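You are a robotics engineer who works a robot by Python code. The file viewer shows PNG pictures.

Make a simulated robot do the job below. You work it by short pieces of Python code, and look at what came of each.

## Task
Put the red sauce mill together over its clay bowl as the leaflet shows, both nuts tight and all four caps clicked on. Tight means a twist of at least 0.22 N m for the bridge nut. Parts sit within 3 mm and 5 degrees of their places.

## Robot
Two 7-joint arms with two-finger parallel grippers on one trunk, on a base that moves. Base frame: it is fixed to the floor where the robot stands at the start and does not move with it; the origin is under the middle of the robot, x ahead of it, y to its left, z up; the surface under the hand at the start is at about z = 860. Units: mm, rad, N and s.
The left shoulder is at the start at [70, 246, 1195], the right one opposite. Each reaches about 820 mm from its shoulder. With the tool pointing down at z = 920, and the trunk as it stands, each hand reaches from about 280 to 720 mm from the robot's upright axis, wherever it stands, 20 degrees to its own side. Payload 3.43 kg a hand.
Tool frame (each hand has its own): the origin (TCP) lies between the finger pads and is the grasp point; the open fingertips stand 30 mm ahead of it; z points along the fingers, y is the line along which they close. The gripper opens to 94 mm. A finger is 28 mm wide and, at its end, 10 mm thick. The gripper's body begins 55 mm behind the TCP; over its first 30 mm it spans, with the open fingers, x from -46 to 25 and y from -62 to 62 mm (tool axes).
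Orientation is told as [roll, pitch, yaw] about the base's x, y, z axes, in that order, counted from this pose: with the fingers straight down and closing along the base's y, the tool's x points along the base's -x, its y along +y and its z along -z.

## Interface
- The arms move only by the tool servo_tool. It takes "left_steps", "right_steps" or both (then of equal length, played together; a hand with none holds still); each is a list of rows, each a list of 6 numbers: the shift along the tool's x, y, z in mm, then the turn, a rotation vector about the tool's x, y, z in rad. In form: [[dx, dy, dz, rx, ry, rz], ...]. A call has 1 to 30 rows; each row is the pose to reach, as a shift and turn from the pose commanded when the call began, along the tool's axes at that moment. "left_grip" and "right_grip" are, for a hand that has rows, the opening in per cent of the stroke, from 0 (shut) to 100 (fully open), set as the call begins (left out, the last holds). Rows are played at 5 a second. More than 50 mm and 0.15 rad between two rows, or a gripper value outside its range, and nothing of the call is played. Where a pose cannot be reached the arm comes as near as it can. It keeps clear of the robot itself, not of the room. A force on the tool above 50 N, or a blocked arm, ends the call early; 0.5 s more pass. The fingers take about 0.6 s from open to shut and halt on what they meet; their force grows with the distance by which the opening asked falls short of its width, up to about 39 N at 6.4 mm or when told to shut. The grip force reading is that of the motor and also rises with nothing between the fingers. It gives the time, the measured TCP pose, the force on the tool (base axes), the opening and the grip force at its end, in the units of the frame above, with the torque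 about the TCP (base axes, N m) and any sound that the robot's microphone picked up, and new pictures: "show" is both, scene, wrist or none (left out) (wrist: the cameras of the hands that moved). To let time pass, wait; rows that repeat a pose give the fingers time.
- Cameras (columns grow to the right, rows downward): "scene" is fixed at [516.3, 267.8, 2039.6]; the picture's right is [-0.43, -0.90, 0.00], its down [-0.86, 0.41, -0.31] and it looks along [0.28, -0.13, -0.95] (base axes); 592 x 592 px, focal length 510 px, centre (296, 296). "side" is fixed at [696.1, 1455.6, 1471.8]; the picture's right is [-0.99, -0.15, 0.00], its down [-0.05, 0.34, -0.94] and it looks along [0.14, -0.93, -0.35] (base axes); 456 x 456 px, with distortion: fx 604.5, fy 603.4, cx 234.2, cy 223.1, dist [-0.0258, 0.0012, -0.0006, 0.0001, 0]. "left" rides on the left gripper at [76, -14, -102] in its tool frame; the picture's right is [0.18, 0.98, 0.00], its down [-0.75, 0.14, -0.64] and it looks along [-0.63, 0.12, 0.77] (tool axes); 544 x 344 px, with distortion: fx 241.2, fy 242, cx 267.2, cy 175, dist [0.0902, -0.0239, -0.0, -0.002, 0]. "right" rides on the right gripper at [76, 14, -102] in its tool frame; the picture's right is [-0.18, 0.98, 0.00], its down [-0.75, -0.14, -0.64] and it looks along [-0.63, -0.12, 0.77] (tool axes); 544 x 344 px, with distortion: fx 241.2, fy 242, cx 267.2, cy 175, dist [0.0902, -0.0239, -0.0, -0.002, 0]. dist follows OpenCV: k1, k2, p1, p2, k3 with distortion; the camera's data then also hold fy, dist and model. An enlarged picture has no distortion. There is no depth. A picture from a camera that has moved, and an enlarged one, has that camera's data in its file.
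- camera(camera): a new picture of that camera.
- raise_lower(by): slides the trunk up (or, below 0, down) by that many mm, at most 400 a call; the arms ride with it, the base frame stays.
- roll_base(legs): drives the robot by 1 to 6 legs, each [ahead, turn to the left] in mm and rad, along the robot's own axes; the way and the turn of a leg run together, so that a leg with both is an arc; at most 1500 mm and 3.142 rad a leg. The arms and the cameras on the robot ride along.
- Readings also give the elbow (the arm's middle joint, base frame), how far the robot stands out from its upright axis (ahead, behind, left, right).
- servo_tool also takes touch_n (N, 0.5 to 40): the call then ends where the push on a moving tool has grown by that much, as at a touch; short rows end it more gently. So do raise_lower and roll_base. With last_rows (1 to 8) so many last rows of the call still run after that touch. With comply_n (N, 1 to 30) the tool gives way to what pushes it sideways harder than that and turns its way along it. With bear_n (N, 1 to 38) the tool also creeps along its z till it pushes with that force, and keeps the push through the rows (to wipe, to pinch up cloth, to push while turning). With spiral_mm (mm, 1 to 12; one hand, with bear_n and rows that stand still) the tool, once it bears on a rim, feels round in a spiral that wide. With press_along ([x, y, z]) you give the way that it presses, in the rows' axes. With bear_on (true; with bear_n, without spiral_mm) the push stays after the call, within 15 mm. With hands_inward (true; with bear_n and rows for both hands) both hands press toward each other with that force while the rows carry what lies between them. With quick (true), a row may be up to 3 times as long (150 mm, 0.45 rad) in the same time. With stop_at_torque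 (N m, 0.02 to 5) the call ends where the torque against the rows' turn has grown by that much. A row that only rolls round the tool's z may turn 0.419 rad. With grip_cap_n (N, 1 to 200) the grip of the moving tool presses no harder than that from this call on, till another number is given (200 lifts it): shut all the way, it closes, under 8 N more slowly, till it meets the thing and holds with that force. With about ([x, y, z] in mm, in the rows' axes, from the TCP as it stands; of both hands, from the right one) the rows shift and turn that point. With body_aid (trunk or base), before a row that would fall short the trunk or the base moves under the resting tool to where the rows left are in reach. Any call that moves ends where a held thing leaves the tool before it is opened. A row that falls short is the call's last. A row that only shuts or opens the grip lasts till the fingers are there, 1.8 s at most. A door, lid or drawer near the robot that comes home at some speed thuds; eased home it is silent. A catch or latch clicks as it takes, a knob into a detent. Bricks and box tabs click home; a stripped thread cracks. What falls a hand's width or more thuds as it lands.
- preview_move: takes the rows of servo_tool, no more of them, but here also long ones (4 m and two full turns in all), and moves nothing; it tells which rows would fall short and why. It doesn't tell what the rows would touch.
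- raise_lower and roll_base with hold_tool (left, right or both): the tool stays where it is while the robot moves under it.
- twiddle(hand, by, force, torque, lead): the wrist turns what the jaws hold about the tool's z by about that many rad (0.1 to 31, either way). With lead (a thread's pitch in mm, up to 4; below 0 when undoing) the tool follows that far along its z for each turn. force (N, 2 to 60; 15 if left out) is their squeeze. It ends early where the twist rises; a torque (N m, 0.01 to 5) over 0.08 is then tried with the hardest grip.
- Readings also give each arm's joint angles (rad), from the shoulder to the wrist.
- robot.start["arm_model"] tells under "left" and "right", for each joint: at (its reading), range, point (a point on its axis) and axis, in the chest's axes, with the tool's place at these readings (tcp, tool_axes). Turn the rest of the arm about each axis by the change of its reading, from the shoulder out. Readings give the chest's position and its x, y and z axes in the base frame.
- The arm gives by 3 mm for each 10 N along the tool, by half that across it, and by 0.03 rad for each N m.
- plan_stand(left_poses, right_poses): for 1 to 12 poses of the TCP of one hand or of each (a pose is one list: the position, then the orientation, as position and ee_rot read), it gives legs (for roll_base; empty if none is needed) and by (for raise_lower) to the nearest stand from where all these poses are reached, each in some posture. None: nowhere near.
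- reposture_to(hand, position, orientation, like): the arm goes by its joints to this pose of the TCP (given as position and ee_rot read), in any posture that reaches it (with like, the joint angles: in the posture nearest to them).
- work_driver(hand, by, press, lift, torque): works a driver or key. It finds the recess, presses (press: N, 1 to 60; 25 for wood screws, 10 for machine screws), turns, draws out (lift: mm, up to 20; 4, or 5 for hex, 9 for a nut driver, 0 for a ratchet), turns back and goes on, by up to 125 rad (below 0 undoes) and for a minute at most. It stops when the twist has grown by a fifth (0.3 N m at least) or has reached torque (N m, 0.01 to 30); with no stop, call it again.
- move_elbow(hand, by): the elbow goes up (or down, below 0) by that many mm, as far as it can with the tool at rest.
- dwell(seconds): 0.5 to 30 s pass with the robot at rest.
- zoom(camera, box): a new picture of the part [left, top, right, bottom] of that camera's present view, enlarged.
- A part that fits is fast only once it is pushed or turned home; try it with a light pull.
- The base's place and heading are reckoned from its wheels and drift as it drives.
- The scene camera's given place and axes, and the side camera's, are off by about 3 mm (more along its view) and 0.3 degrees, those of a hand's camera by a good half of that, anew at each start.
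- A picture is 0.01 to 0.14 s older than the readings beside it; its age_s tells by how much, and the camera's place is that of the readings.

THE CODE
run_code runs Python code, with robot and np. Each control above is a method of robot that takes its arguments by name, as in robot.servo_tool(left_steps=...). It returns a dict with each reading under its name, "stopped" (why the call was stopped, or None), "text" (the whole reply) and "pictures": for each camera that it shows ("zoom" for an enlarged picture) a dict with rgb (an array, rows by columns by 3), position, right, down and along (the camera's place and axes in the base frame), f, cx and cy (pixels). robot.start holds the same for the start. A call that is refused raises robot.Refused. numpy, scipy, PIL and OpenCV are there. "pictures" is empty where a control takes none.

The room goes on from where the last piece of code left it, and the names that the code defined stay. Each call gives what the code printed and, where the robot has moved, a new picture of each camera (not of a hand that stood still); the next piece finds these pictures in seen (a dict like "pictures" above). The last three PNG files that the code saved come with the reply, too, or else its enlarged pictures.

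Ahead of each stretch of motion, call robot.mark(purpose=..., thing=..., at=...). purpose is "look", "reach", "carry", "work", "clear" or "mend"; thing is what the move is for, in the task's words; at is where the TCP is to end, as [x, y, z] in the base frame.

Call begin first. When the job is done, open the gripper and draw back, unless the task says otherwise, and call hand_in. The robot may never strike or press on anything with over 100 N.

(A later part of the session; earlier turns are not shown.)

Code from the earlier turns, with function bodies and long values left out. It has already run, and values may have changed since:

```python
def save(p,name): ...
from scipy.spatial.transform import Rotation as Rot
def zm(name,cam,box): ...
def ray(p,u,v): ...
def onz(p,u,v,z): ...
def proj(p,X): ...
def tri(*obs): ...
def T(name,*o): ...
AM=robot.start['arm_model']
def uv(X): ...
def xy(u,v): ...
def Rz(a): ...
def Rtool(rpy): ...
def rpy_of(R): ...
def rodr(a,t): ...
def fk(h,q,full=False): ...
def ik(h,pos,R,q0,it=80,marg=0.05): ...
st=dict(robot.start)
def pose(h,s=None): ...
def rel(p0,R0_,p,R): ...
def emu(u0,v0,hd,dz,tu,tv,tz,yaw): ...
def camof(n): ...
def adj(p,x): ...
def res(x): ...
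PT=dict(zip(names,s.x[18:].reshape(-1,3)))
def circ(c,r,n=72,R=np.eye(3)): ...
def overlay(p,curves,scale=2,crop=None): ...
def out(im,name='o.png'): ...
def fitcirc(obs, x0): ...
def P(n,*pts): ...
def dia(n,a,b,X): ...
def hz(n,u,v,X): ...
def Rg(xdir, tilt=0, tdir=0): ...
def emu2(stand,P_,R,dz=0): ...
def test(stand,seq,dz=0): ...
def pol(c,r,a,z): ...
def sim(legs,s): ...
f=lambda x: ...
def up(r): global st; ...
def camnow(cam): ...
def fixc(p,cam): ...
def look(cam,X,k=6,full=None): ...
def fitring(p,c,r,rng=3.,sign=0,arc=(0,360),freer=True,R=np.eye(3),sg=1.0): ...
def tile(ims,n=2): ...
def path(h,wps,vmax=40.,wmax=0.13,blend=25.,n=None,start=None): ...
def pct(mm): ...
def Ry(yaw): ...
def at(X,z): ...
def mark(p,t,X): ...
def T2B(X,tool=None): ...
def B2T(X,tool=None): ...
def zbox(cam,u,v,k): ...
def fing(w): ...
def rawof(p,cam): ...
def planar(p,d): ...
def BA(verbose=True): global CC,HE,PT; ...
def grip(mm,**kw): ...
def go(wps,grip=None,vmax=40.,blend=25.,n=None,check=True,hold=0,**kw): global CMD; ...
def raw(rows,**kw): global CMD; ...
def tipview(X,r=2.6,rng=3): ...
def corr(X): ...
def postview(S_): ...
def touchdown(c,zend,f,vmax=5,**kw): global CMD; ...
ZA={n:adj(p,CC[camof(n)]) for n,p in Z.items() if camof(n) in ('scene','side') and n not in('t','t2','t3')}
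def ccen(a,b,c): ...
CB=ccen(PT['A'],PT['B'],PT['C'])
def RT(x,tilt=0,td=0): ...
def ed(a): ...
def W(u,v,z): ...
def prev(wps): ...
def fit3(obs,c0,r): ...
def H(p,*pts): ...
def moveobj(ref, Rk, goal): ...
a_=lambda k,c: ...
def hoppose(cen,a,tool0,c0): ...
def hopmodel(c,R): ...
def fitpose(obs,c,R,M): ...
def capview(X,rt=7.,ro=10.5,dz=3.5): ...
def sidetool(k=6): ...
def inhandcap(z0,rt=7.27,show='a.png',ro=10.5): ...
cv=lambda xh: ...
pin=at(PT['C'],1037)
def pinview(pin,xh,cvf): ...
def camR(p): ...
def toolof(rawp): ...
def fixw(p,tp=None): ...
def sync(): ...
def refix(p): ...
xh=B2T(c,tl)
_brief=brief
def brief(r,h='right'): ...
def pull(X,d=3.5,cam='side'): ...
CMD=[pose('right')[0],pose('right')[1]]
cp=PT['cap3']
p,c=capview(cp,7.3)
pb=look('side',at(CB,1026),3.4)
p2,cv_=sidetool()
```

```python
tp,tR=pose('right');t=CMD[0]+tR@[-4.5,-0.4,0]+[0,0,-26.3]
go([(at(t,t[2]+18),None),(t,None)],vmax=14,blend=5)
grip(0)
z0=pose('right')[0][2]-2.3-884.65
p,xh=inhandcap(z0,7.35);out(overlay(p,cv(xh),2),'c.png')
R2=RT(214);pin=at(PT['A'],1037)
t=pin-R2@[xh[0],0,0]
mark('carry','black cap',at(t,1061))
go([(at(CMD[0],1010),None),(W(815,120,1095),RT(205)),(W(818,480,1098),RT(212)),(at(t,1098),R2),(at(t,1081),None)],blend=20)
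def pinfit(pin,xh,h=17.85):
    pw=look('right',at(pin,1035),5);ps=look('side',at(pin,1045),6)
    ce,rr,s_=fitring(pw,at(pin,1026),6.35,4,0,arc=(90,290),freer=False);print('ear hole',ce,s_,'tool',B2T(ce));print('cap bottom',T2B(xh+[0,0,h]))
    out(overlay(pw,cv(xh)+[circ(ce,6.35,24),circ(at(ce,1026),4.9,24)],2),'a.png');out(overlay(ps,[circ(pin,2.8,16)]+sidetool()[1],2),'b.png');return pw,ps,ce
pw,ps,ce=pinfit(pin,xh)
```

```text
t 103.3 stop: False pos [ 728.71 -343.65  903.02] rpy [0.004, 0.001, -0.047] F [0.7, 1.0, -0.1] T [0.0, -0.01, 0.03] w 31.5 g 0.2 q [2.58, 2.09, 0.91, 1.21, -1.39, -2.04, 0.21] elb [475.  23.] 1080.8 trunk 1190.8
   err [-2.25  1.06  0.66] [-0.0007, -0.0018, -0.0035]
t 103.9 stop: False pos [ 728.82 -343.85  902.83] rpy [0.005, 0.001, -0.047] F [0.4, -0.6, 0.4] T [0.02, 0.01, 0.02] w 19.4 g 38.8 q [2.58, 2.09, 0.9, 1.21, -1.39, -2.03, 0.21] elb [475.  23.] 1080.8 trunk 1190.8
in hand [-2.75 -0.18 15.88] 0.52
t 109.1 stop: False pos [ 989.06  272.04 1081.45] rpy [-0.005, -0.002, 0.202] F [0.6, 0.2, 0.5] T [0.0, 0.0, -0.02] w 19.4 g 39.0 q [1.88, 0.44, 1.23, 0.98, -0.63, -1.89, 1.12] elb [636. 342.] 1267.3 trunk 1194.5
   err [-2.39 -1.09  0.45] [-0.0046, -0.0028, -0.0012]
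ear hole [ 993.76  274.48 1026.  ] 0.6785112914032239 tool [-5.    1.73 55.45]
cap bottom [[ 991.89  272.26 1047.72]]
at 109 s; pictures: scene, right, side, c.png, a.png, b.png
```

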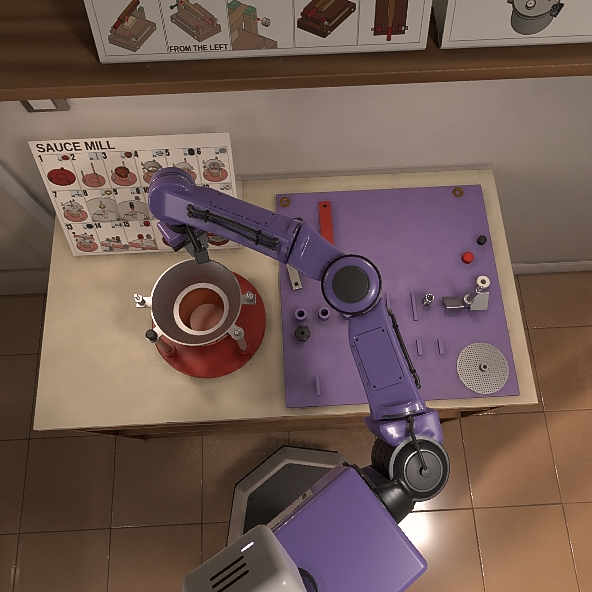

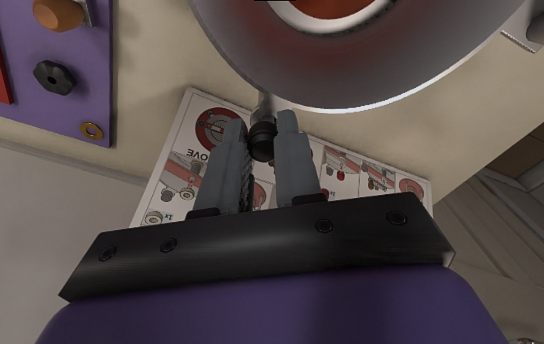

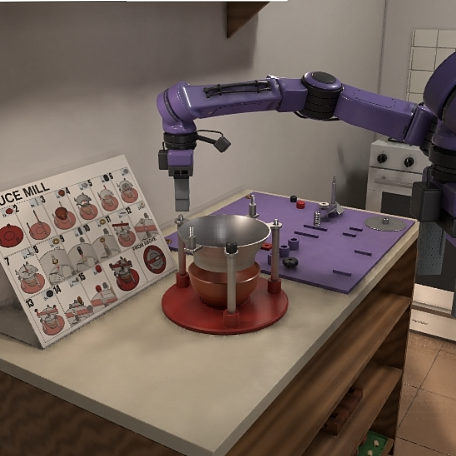

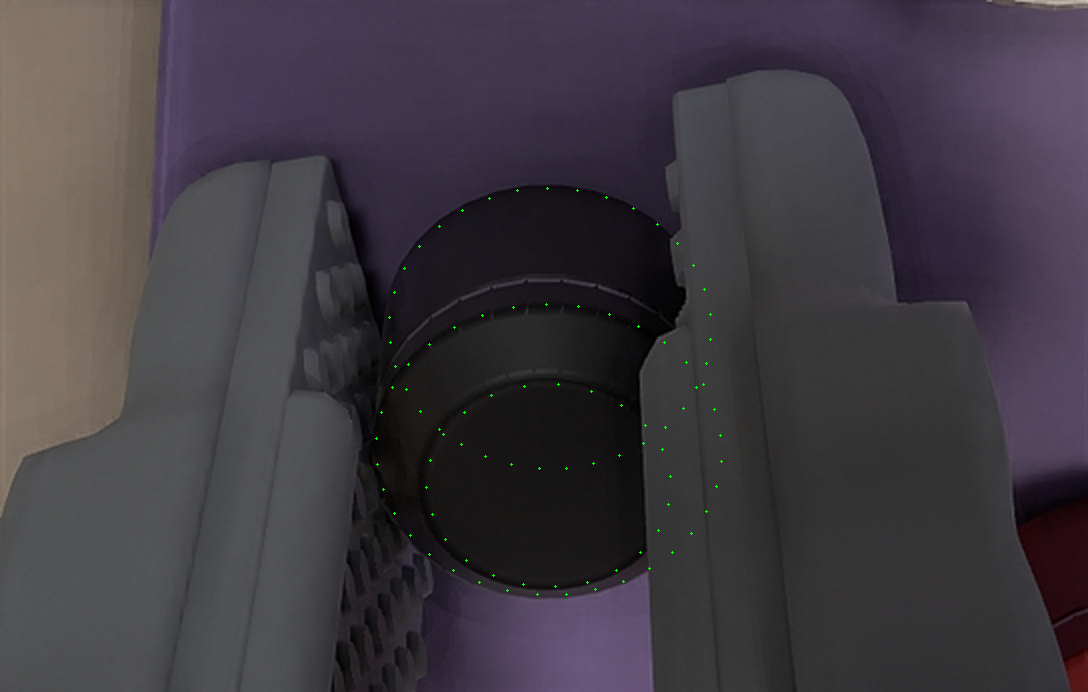

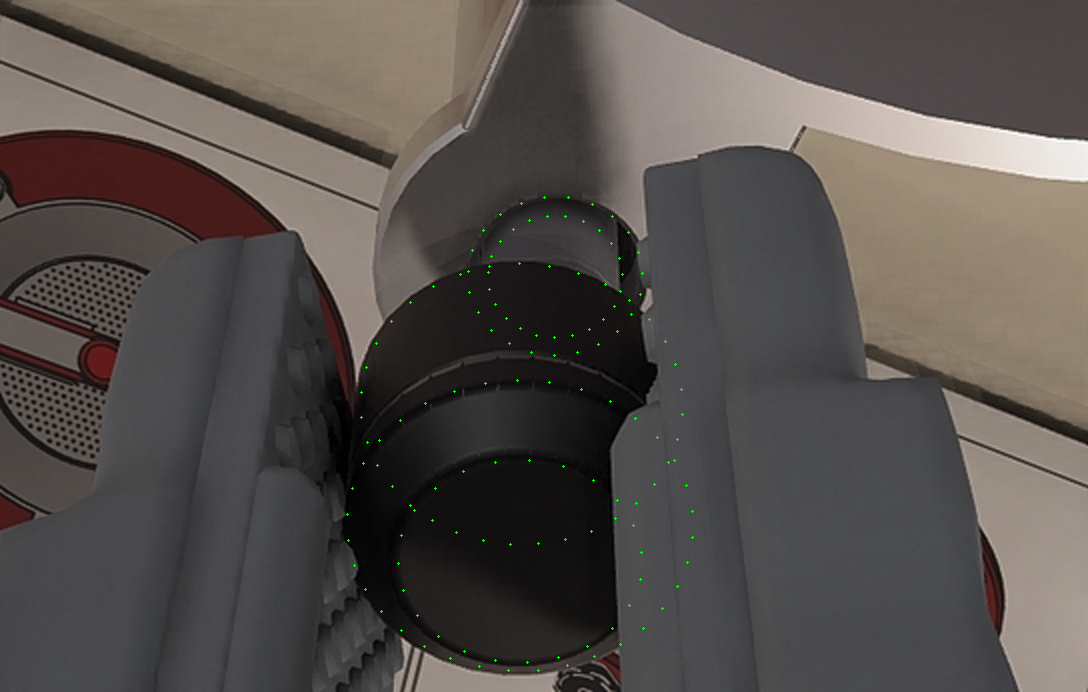

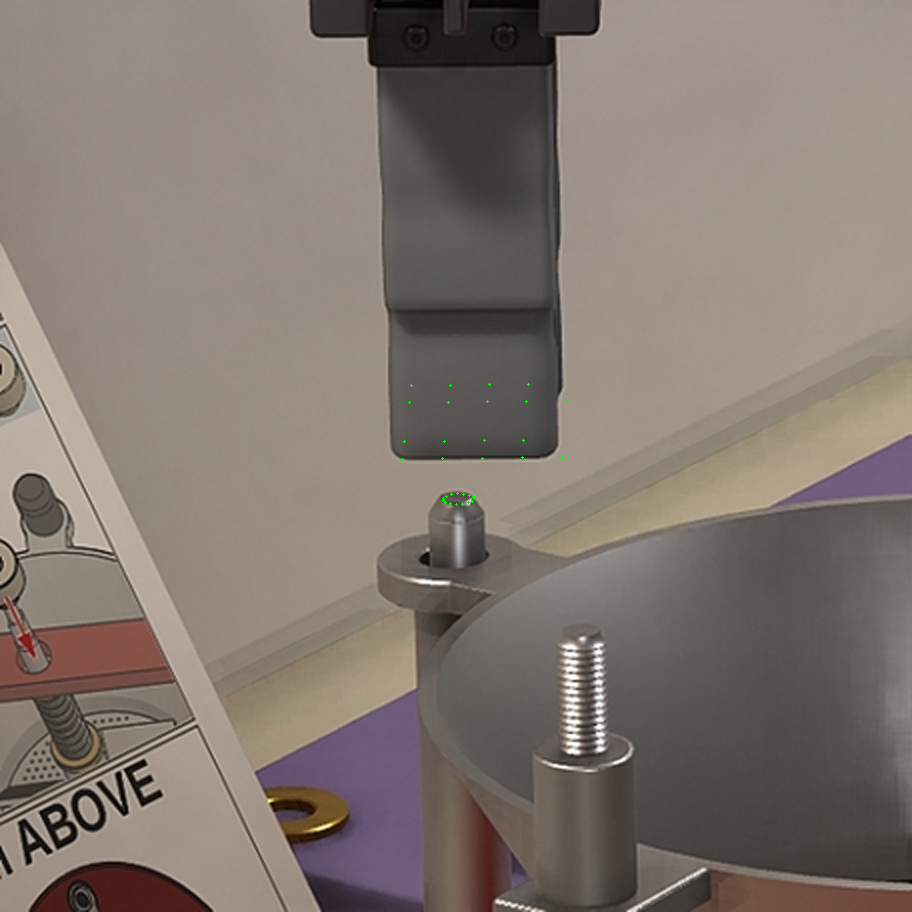

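```python
r=touchdown(CMD[0]+[1.2,1.5,0],1052,9,vmax=3)
if 'snap' in r['text']:
    mark('work','black cap',CMD[0]);a,b=pull(at(pin,1030))
else: pw,ps,ce=pinfit(pin,xh)
```

```text
t 112.1 stop: True pos [ 991.12  273.63 1058.95] rpy [-0.0, -0.005, 0.201] F [-0.5, 1.6, 2.4] T [0.09, 0.06, 0.01] w 19.4 g 38.5 q [1.85, 0.44, 1.21, 0.99, -0.66, -1.82, 1.09] elb [638. 341.] 1255.8 trunk 1194.4
   > heard: snap
   > stopped in row 12 (right hand): the force on the tool changed by as much as was asked; the commanded pose now lies on the row's line, as far along as the tool got
   (cmd rebased)
t 112.9 stop: False pos [ 991.48  274.7  1060.02] rpy [0.0, -0.005, 0.203] F [-0.3, 0.6, -2.4] T [0.11, 0.05, 0.03] w 19.4 g 38.6 q [1.85, 0.44, 1.2, 1.0, -0.66, -1.82, 1.09] elb [638. 341.] 1255.8 trunk 1194.4
at 113 s; pictures: scene, right, side, a.png
```

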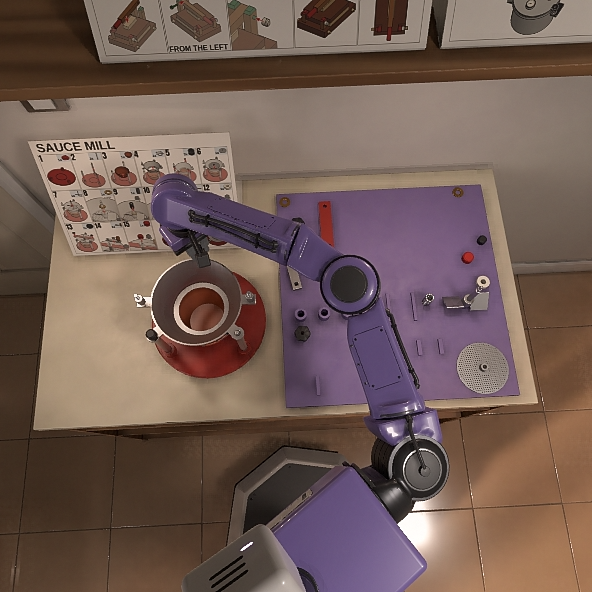

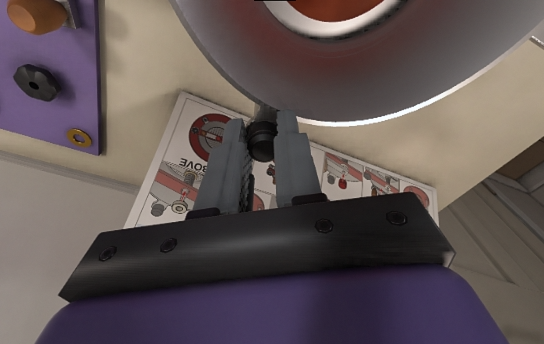

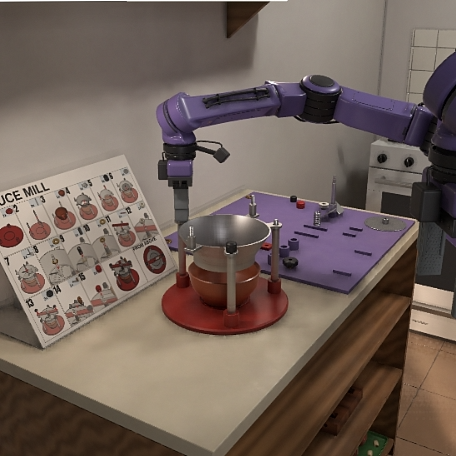

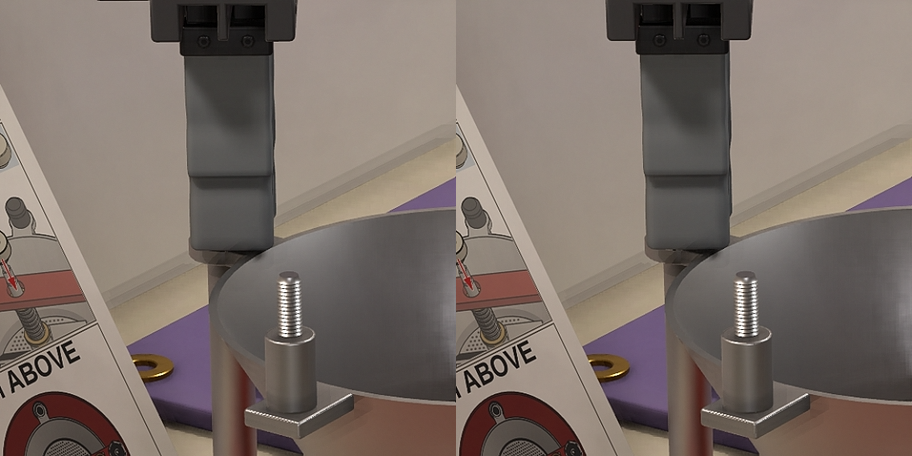

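```python
mark('clear','black cap',at(CMD[0],1110))
raw([[0,0,2,0,0,0],[0,0,2,0,0,0]],right_grip=pct(32));CMD=[pose('right')[0],pose('right')[1]]
cp=PT['cap2']+[3,1,0]
mark('reach','black cap',at(cp,902))
go([(at(CMD[0],1108),None),(W(820,450,1108),RT(210)),(W(860,20,1030),RT(200)),(at(cp,985),RT(200)),(at(cp,934),None)],blend=22)
p,c=capview(cp,7.3)
p2,cv_=sidetool();out(overlay(p2,cv_,2),'c.png')
```

```text
t 113.8 stop: False pos [ 990.31  273.47 1061.14] rpy [-0.002, -0.005, 0.201] F [-1.0, -0.2, -0.8] T [0.02, 0.02, 0.05] w 31.2 g 0.1 q [1.85, 0.44, 1.2, 1.0, -0.66, -1.82, 1.1] elb [640. 338.] 1263.7 trunk 1194.5
t 118.8 stop: False pos [ 790.73 -367.26  933.35] rpy [-0.003, 0.002, -0.039] F [0.2, 0.0, -1.0] T [-0.04, 0.01, -0.03] w 31.2 g 0.0 q [2.06, 1.6, 0.83, 0.83, -0.92, -1.65, -0.02] elb [552.  43.] 1184.7 trunk 1194.4
   err [-0.86  1.19 -0.65] [-0.003, 0.0018, 0.0025]
top [ 790.94 -367.89  884.65] [-0.65  0.57  0.  ] 7.53 0.56 tool [-0.32 -0.47 48.7 ]
at 119 s; pictures: scene, right, side, a.png, c.png
```

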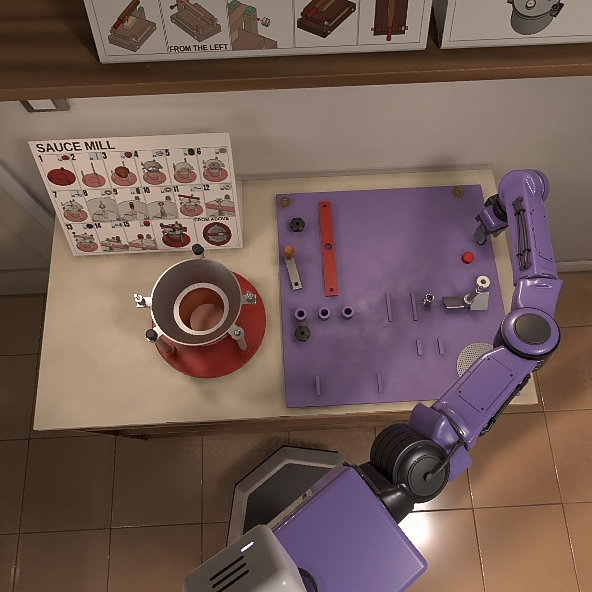

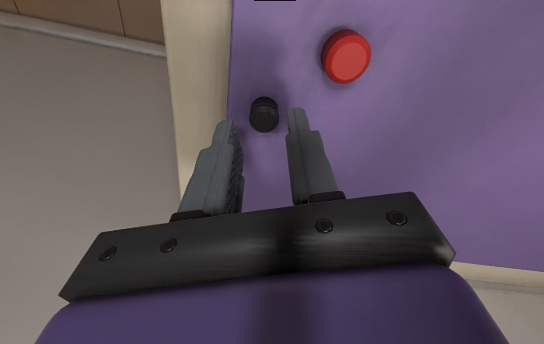

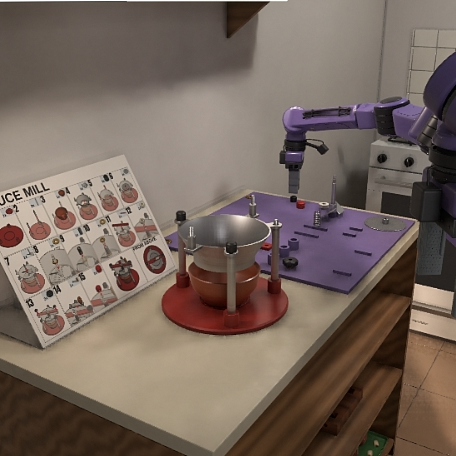

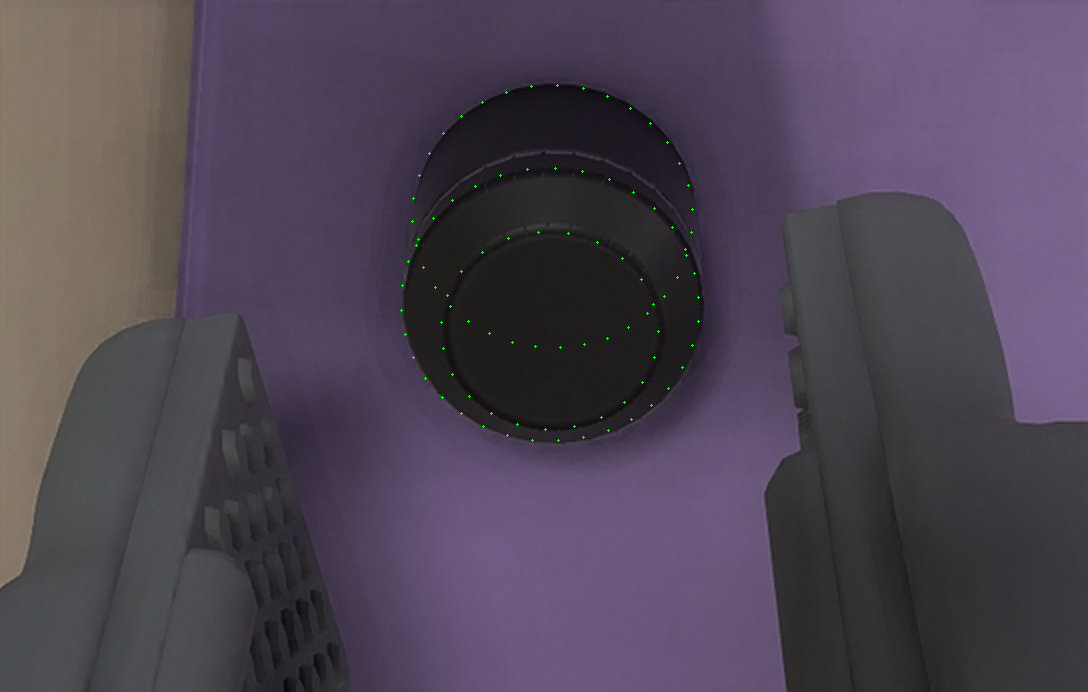

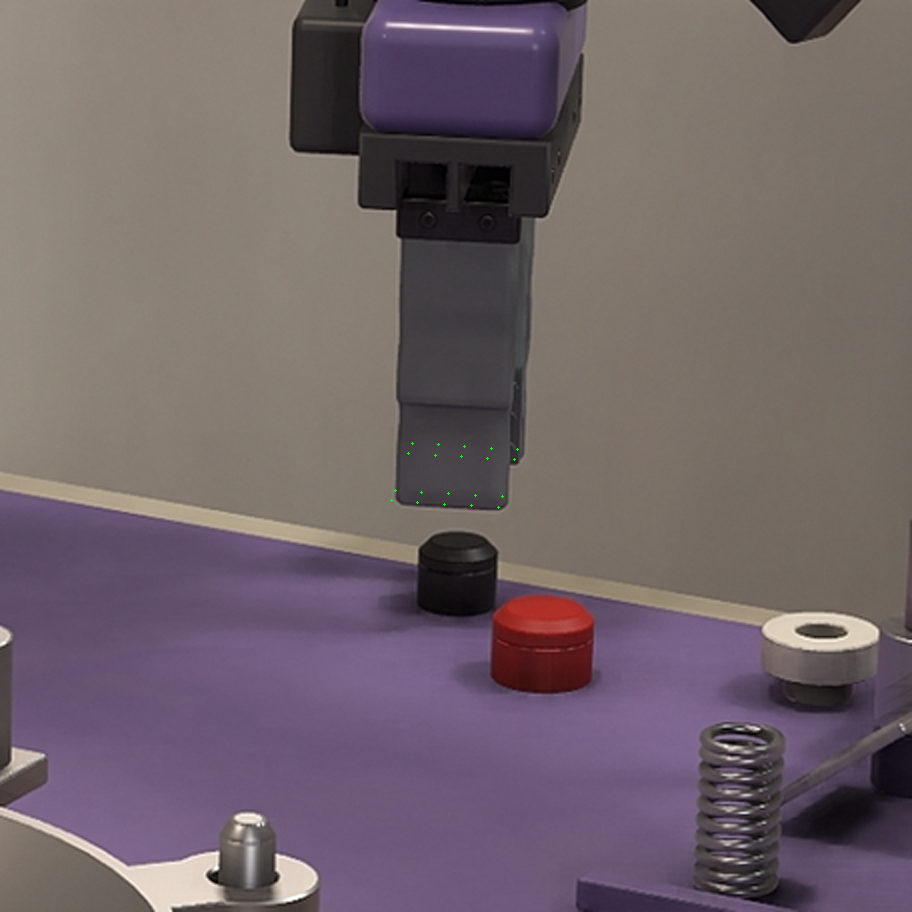

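```python
tp,tR=pose('right');t=CMD[0]+tR@[0.2,-0.4,0]+[0,0,-32]
go([(at(t,t[2]+18),None),(t,None)],vmax=14,blend=5)
grip(0)
z0=pose('right')[0][2]-1-884.65
p,xh=inhandcap(z0,7.35);out(overlay(p,cv(xh),2),'c.png')
R2=RT(214);pin=at(PT['B'],1037)
t=pin-R2@[xh[0],0,0]
mark('carry','black cap',at(t,1061))
go([(at(CMD[0],1000),None),(W(820,130,1085),RT(205)),(W(660,420,1095),RT(212)),(at(t,1095),R2),(at(t,1081),None)],blend=20)
pw,ps,ce=pinfit(pin,xh)
```

```text
t 120.3 stop: False pos [ 790.81 -370.69  900.83] rpy [-0.003, 0.002, -0.037] F [-0.3, 0.2, 0.3] T [-0.03, 0.02, 0.0] w 31.2 g 0.0 q [1.94, 1.52, 0.7, 0.75, -0.75, -1.48, -0.14] elb [563.  56.] 1185.1 trunk 1194.4
   err [-0.56 -1.84 -1.17] [-0.0034, 0.0022, 0.004]
t 120.9 stop: False pos [ 791.13 -369.68  900.91] rpy [-0.004, 0.001, -0.037] F [-0.1, -0.7, 0.2] T [-0.01, -0.03, -0.01] w 19.7 g 39.1 q [1.94, 1.52, 0.7, 0.76, -0.75, -1.48, -0.14] elb [563.  56.] 1185.1 trunk 1194.4
in hand [-0.73 -0.47 15.26] 0.53
t 125.8 stop: False pos [ 790.95  269.14 1077.79] rpy [-0.004, 0.0, 0.201] F [-1.3, -1.2, 0.2] T [0.0, 0.01, 0.01] w 19.7 g 38.8 q [2.03, 0.86, 1.28, 1.98, -0.7, -1.84, 1.68] elb [634. 213.] 1277.1 trunk 1191.9
   err [ 1.13 -0.77 -3.21] [-0.0041, -0.0007, -0.0018]
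ear hole [ 791.53  269.74 1026.  ] 0.8379826802905079 tool [-0.7   0.69 51.78]
cap bottom [[ 791.78  268.69 1044.68]]
at 126 s; pictures: scene, right, side, c.png, a.png, b.png
```

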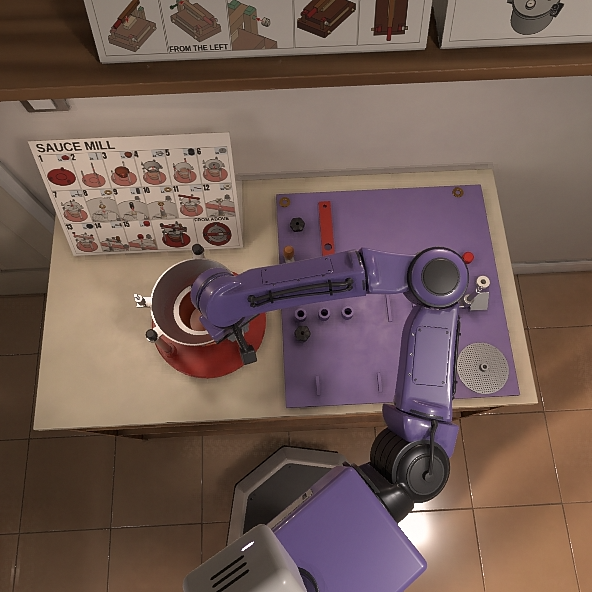

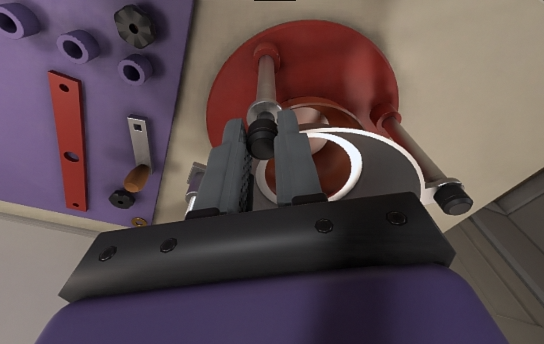

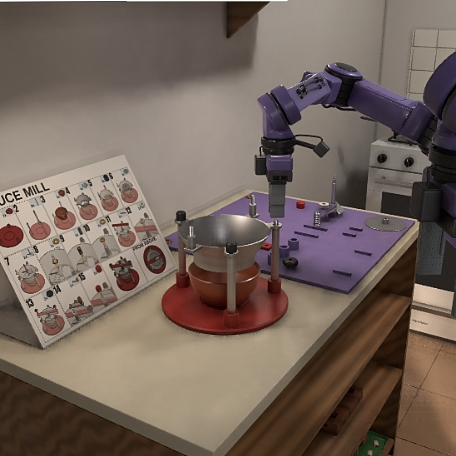

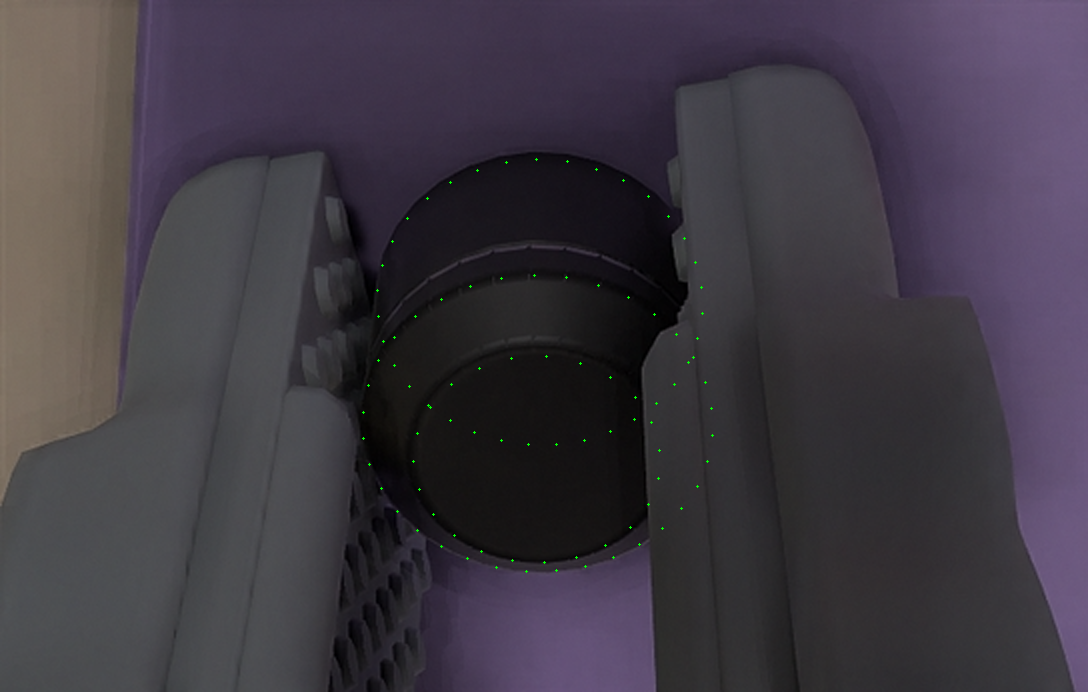

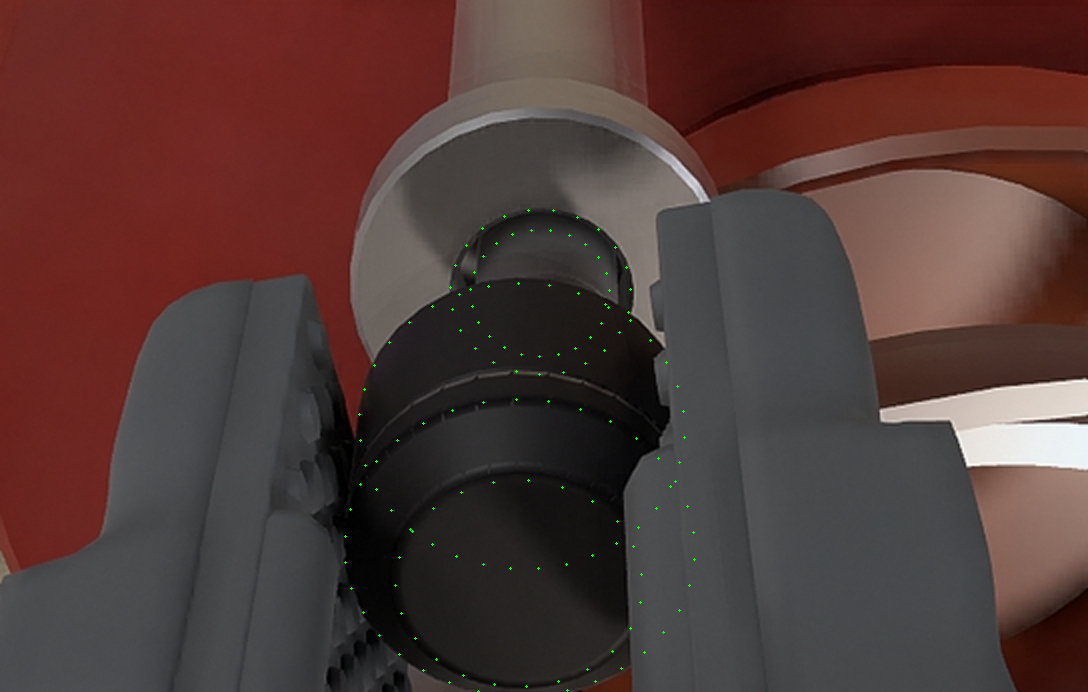

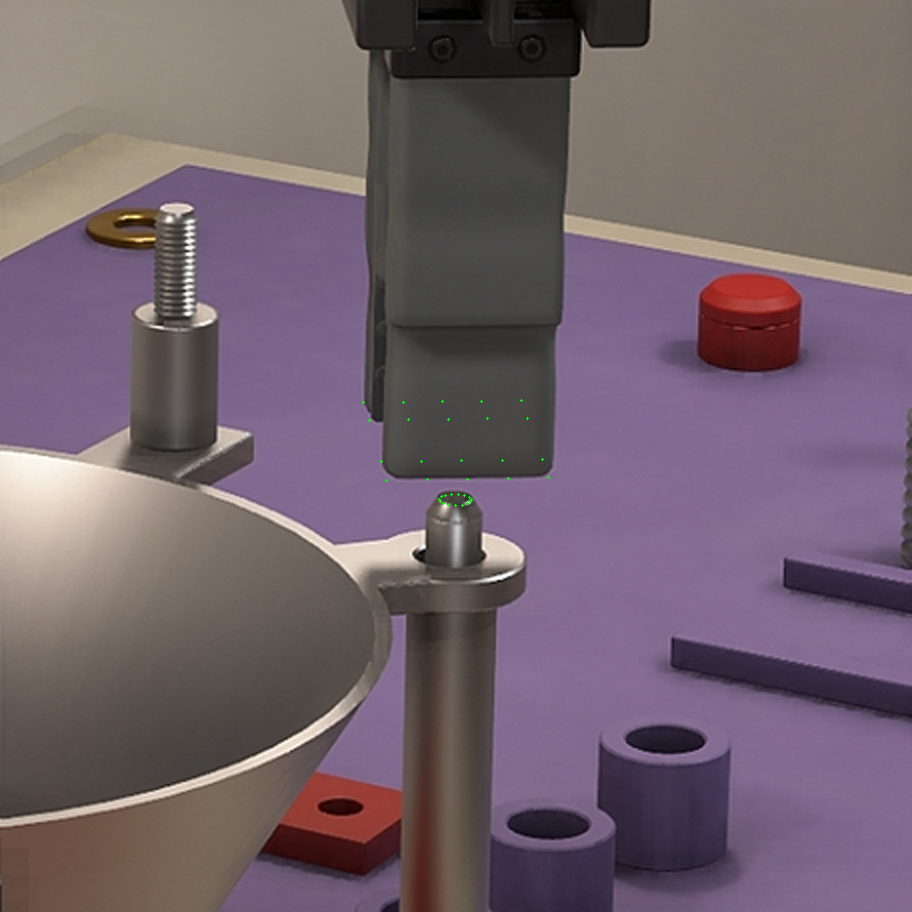

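```python
CMD[0][2]=pose('right')[0][2]+1
r=touchdown(CMD[0]+[-0.8,1.4,0],1052,9,vmax=3)
if 'snap' in r['text']:
    mark('work','black cap',CMD[0]);a,b=pull(at(pin,1030))
else: pw,ps,ce=pinfit(pin,xh)
```

```text
t 128.7 stop: True pos [ 789.37  271.29 1059.63] rpy [-0.004, -0.003, 0.203] F [0.9, 0.3, 0.2] T [-0.06, -0.08, -0.03] w 19.7 g 39.1 q [1.97, 0.87, 1.29, 2.0, -0.76, -1.8, 1.68] elb [641. 215.] 1270.9 trunk 1192.5
   > heard: snap
   > stopped in row 11 (right hand): the force on the tool changed by as much as was asked; the commanded pose now lies on the row's line, as far along as the tool got
   (cmd rebased)
t 129.5 stop: False pos [ 789.68  271.58 1062.11] rpy [-0.002, -0.001, 0.204] F [1.2, -0.9, -2.2] T [-0.1, -0.08, 0.02] w 19.7 g 39.0 q [1.98, 0.87, 1.29, 2.0, -0.75, -1.81, 1.68] elb [640. 217.] 1269.5 trunk 1192.7
at 130 s; pictures: scene, right, side, a.png
```

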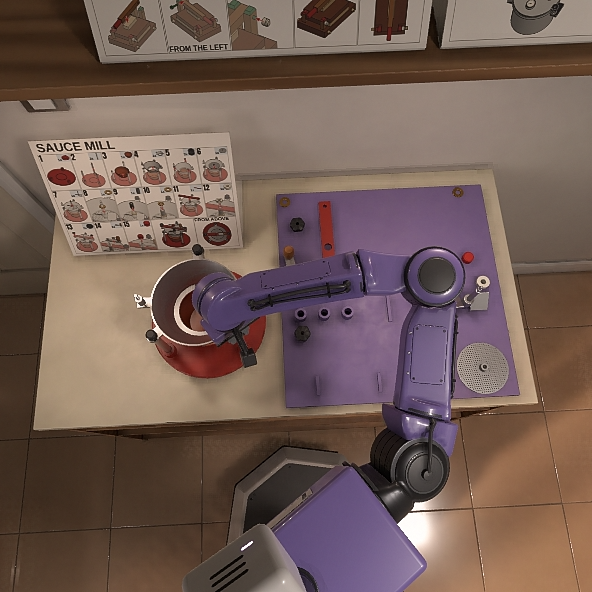

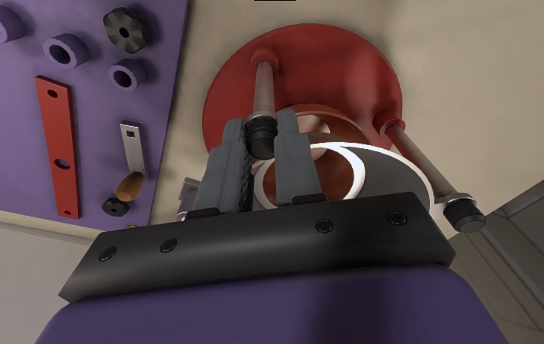

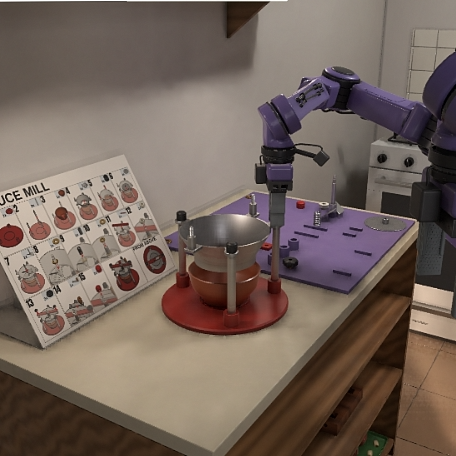

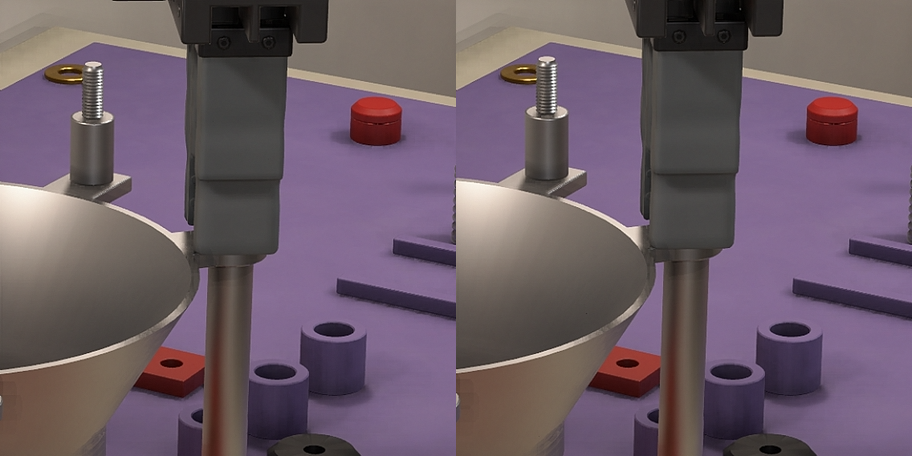

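```python
mark('clear','black cap',at(CMD[0],1100))
raw([[0,0,2,0,0,0],[0,0,3.5,0,0,0]]);grip(32);CMD=[pose('right')[0],pose('right')[1]]
def simik(wps,vmax=25):
    rows=path('right',wps,vmax,start=CMD,n=30);q=np.array(st['right_joint angles']);ch=np.array(st['chest axes']).T;cp_=np.array(st['chest position'])
    for i,l in enumerate(rows):
        p_=CMD[0]+CMD[1]@l[:3];R_=CMD[1]@Rot.from_rotvec(l[3:]).as_matrix()
        q,e1,e2=ik('right',ch.T@(p_-cp_),ch.T@R_,q,marg=0.0)
        if i%3==2: el=ch@fk('right',q,True)[2][3]+cp_;print(uv(p_).round(0),round(p_[2]),q,round(e1,1),uv(el).round(0),round(el[2]))
sv=PT['sieve']
wp1=[(at(CMD[0],1095),CMD[1]),(W(640,400,1085),RT(208)),(W(600,200,985),RT(195)),(at(sv,965),RT(180)),(at(sv,902),RT(180))]
wp2=[(at(sv,960),RT(180)),(W(610,170,1000),RT(190)),(W(700,340,1125),RT(205)),(at(CB,1125),RT(214)),(at(CB,1000),RT(214))]
prev(wp1+wp2);simik(wp1+wp2)
```

```text
t 130.2 stop: False pos [ 788.78  272.3  1058.99] rpy [-0.004, -0.001, 0.204] F [0.6, -0.9, -1.7] T [-0.1, -0.14, -0.01] w 19.7 g 39.1 q [1.98, 0.86, 1.29, 2.0, -0.76, -1.8, 1.68] elb [643. 217.] 1269.0 trunk 1192.8
t 130.8 stop: False pos [ 789.97  271.82 1060.23] rpy [0.002, 0.004, 0.202] F [-0.3, -0.3, 0.3] T [-0.01, -0.01, 0.0] w 31.6 g 0.0 q [1.98, 0.86, 1.29, 1.99, -0.75, -1.8, 1.67] elb [641. 216.] 1269.5 trunk 1193.0
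right hand would fall short: row 3, 4, 5, 6, 7 (row 3: joint 4 at its end (1 is at the shoulder); short by 91.0 mm and 0.105 rad; another posture of the arm reaches the last pose; with body_aid the robot looks for a place from which the rows are in reach)
[636. 450.] 1088 [ 2.13  1.23  1.24  2.2  -0.64 -2.    1.7 ] 0.1 [606. 117.] 1251
[620. 301.] 1035 [ 2.15  1.93  1.18  2.49 -0.72 -2.29  1.68] 0.1 [481.   6.] 1143
[589. 152.] 980 [ 1.92  2.57  1.32  2.51 -1.   -2.22  1.17] 0.2 [298.  -2.] 1108
[556.   8.] 951 [ 0.13  2.57  1.57  2.18 -0.2  -0.5  -0.53] 20.8 [446. 103.] 1418
[573.  57.] 973 [ 1.19  2.57  1.53  2.29 -1.09 -1.42  0.67] 26.7 [298.  -2.] 1277
[627. 201.] 1023 [ 1.29  2.28  1.83  2.45 -0.88 -1.75  1.12] 0.1 [374. -17.] 1247
[691. 322.] 1112 [ 1.07  1.65  2.4   2.16 -0.52 -2.29  1.6 ] 0.0 [538.  36.] 1214
[702. 479.] 1125 [ 1.3   0.98  2.25  1.89 -0.34 -2.8   2.19] 0.1 [642. 186.] 1163
[703. 631.] 1114 [ 1.36  0.46  2.2   1.44 -0.56 -2.86  2.17] 0.1 [645. 336.] 1154
[703. 634.] 1000 [ 0.95  0.33  2.46  1.5  -1.   -2.86  2.02] 0.0 [606. 345.] 1050
at 131 s; pictures: scene, right, side
```

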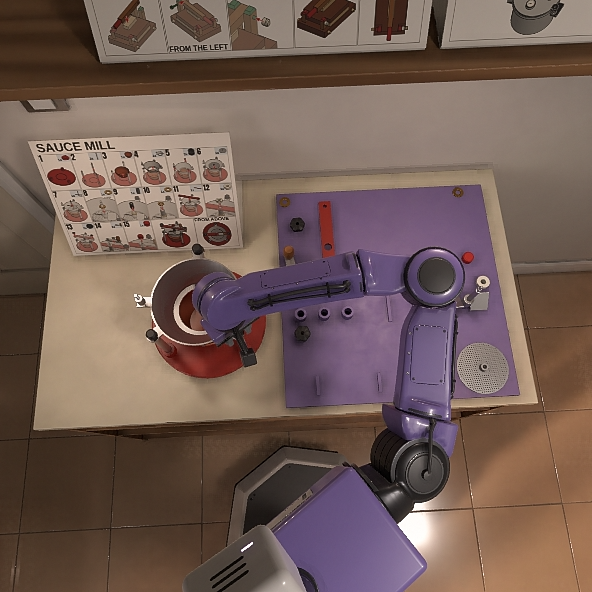

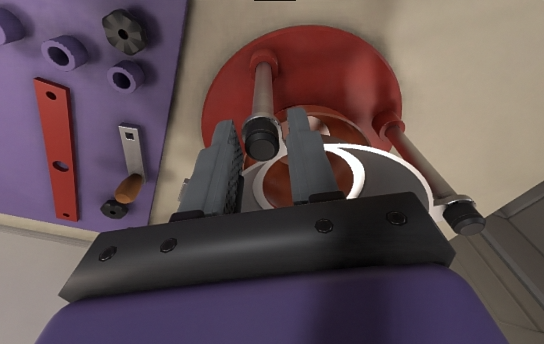

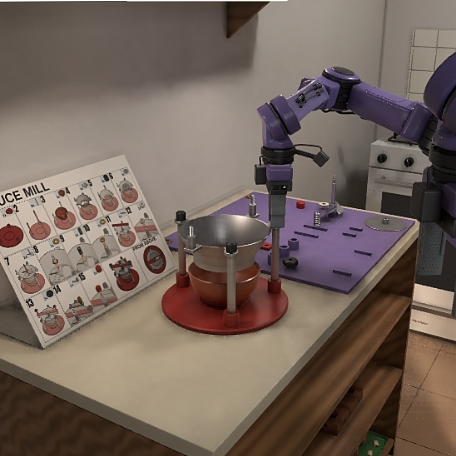

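```python
def postures(p_,R_,chest=None,ch=None,N=60,show=True):
    ch=np.array(st['chest axes']).T if ch is None else ch;cp_=np.array(st['chest position']) if chest is None else chest;rg=np.array(AM['right']['range']);o=[];rs=np.random.RandomState(0)
    for k in range(N):
        q0=rs.uniform(rg[:,0],rg[:,1]);q,e1,e2=ik('right',ch.T@(p_-cp_),ch.T@R_,q0,marg=.02)
        if e1<1 and e2<.01:
            el=ch@fk('right',q,True)[2][3]+cp_;o.append((q,el,np.minimum(q-rg[:,0],rg[:,1]-q).min()))
    o.sort(key=lambda x:(x[0][5]>0,x[1][2]))
    if show:
        for q,el,m in o:
            if q[5]<0.3: print(q,uv(el).round(0),round(el[2]),round(m,2))
    return o
_=postures(at(sv,902),RT(180),N=90)
wp1=[(at(CMD[0],1095),CMD[1]),(W(680,420,1085),RT(208)),(W(730,260,1060),RT(200)),(W(690,130,1040),RT(190)),(W(600,30,1000),RT(180)),(at(sv,965),RT(180)),(at(sv,902),RT(180))]
prev(wp1);simik(wp1)
```

```text
[ 0.61  0.1  -1.4   2.19 -2.57 -2.84 -0.26] [527. 312.] 956 0.02
[ 0.61  0.1  -1.4   2.19 -2.57 -2.84 -0.26] [528. 312.] 956 0.02
[-0.6   0.12 -1.76  2.19 -1.15 -2.84  0.94] [273. 126.] 956 0.02
[-0.6   0.12 -1.76  2.19 -1.15 -2.84  0.94] [273. 126.] 956 0.02
[ 0.71  0.12 -1.37  2.19 -2.84 -2.65 -0.51] [548. 320.] 974 0.02
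[-0.73  0.15 -1.8   2.19 -1.25 -2.6   0.82] [255. 104.] 979 0.26
[ 1.05  0.2  -1.3   2.19  2.84 -2.17 -1.04] [607. 335.] 1048 0.03
[ 1.06  0.21 -1.3   2.19  2.82 -2.16 -1.06] [609. 335.] 1050 0.04
[-1.11  0.25 -1.87  2.19 -1.32 -2.09  0.67] [224.  48.] 1064 0.04
[-1.13  0.25 -1.87  2.19 -1.32 -2.07  0.66] [223.  46.] 1069 0.02
[ 1.46  0.32 -1.25  2.19  2.34 -1.69 -1.43] [647. 323.] 1154 0.32
[ 2.34  0.57 -1.33  2.19  1.51 -0.79 -1.73] [606. 219.] 1347 0.32
[ 0.76  2.55  1.36  2.19 -1.09 -0.77  0.25] [343.  25.] 1351 0.02
[ 0.76  2.55  1.36  2.19 -1.09 -0.77  0.25] [343.  25.] 1351 0.02
[ 0.76  2.55  1.36  2.19 -1.09 -0.77  0.25] [343.  25.] 1351 0.02
[ 0.76  2.55  1.36  2.19 -1.09 -0.77  0.25] [343.  25.] 1351 0.02
[ 0.76  2.55  1.36  2.19 -1.09 -0.77  0.25] [343.  25.] 1351 0.02
[ 0.76  2.55  1.36  2.19 -1.09 -0.77  0.25] [343.  25.] 1351 0.02
[ 0.76  2.55  1.36  2.19 -1.08 -0.77  0.25] [344.  25.] 1351 0.02
[-0.67  2.55  1.78  2.19  1.37 -0.68 -1.71] [589. 199.] 1364 0.02
[-0.63  2.54  1.77  2.19  1.33 -0.65 -1.7 ] [584. 194.] 1369 0.02
[ 2.7   0.63 -1.42  2.19  1.07 -0.51 -1.59] [556. 166.] 1387 0.27
[ 2.73  0.63 -1.43  2.19  1.03 -0.49 -1.56] [551. 162.] 1389 0.24
[ 0.27  2.49  1.5   2.19 -0.59 -0.42 -0.24] [432.  72.] 1397 0.08
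[-0.26  2.49  1.67  2.19  0.73 -0.4  -1.37] [526. 140.] 1398 0.07
[ 2.94  0.65 -1.49  2.19  0.59 -0.37 -1.27] [516. 132.] 1401 0.02
[-0.17  2.49  1.64  2.19  0.52 -0.36 -1.22] [511. 128.] 1402 0.08
[-0.09  2.49  1.61  2.19  0.3  -0.34 -1.03] [496. 116.] 1403 0.08
[-0.07  2.48  1.61  2.19  0.24 -0.34 -0.98] [492. 114.] 1404 0.08
[-0.04  2.48  1.6   2.19  0.18 -0.34 -0.94] [489. 111.] 1404 0.08
[-0.03  2.48  1.6   2.19  0.14 -0.34 -0.9 ] [486. 109.] 1404 0.08
[-0.03  2.48  1.6   2.19  0.14 -0.34 -0.9 ] [486. 109.] 1404 0.08
[-0.02  2.48  1.59  2.19  0.1  -0.33 -0.87] [484. 107.] 1404 0.08
right hand would fall short: row 5, 6, 7 (row 5: joint 2 at its end (1 is at the shoulder); short by 27.0 mm and 0.035 rad; another posture of the arm reaches the last pose; with body_aid the robot looks for a place from which the rows are in reach)
[639. 523.] 1093 [ 2.06  0.96  1.29  2.01 -0.65 -1.91  1.68] 0.0 [632. 188.] 1275
[668. 451.] 1087 [ 2.1   1.22  1.25  2.1  -0.66 -2.    1.63] 0.0 [609. 121.] 1249
[693. 377.] 1078 [ 2.13  1.46  1.23  2.14 -0.68 -2.12  1.57] 0.0 [574.  68.] 1215
[716. 304.] 1067 [ 2.14  1.68  1.23  2.12 -0.7  -2.25  1.49] 0.0 [534.  32.] 1182
[721. 230.] 1055 [ 2.13  1.9   1.27  2.11 -0.71 -2.37  1.43] 0.0 [487.   8.] 1151
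[698. 156.] 1044 [ 2.11  2.13  1.36  2.14 -0.7  -2.49  1.4 ] 0.0 [426.  -7.] 1121
[657.  94.] 1025 [ 2.09  2.38  1.42  2.19 -0.73 -2.56  1.34] 0.0 [360.  -5.] 1094
[607.  38.] 1002 [ 1.56  2.57  1.57  2.19 -0.95 -1.92  0.85] 7.3 [285. -12.] 1195
[559.   8.] 957 [ 0.19  2.57  1.57  2.16 -0.32 -0.55 -0.4 ] 24.5 [434.  94.] 1415
[556.   6.] 902 [ 0.06  2.48  1.57  2.19 -0.11 -0.34 -0.69] 0.1 [470.  98.] 1404
at 131 s; pictures: scene, side
```

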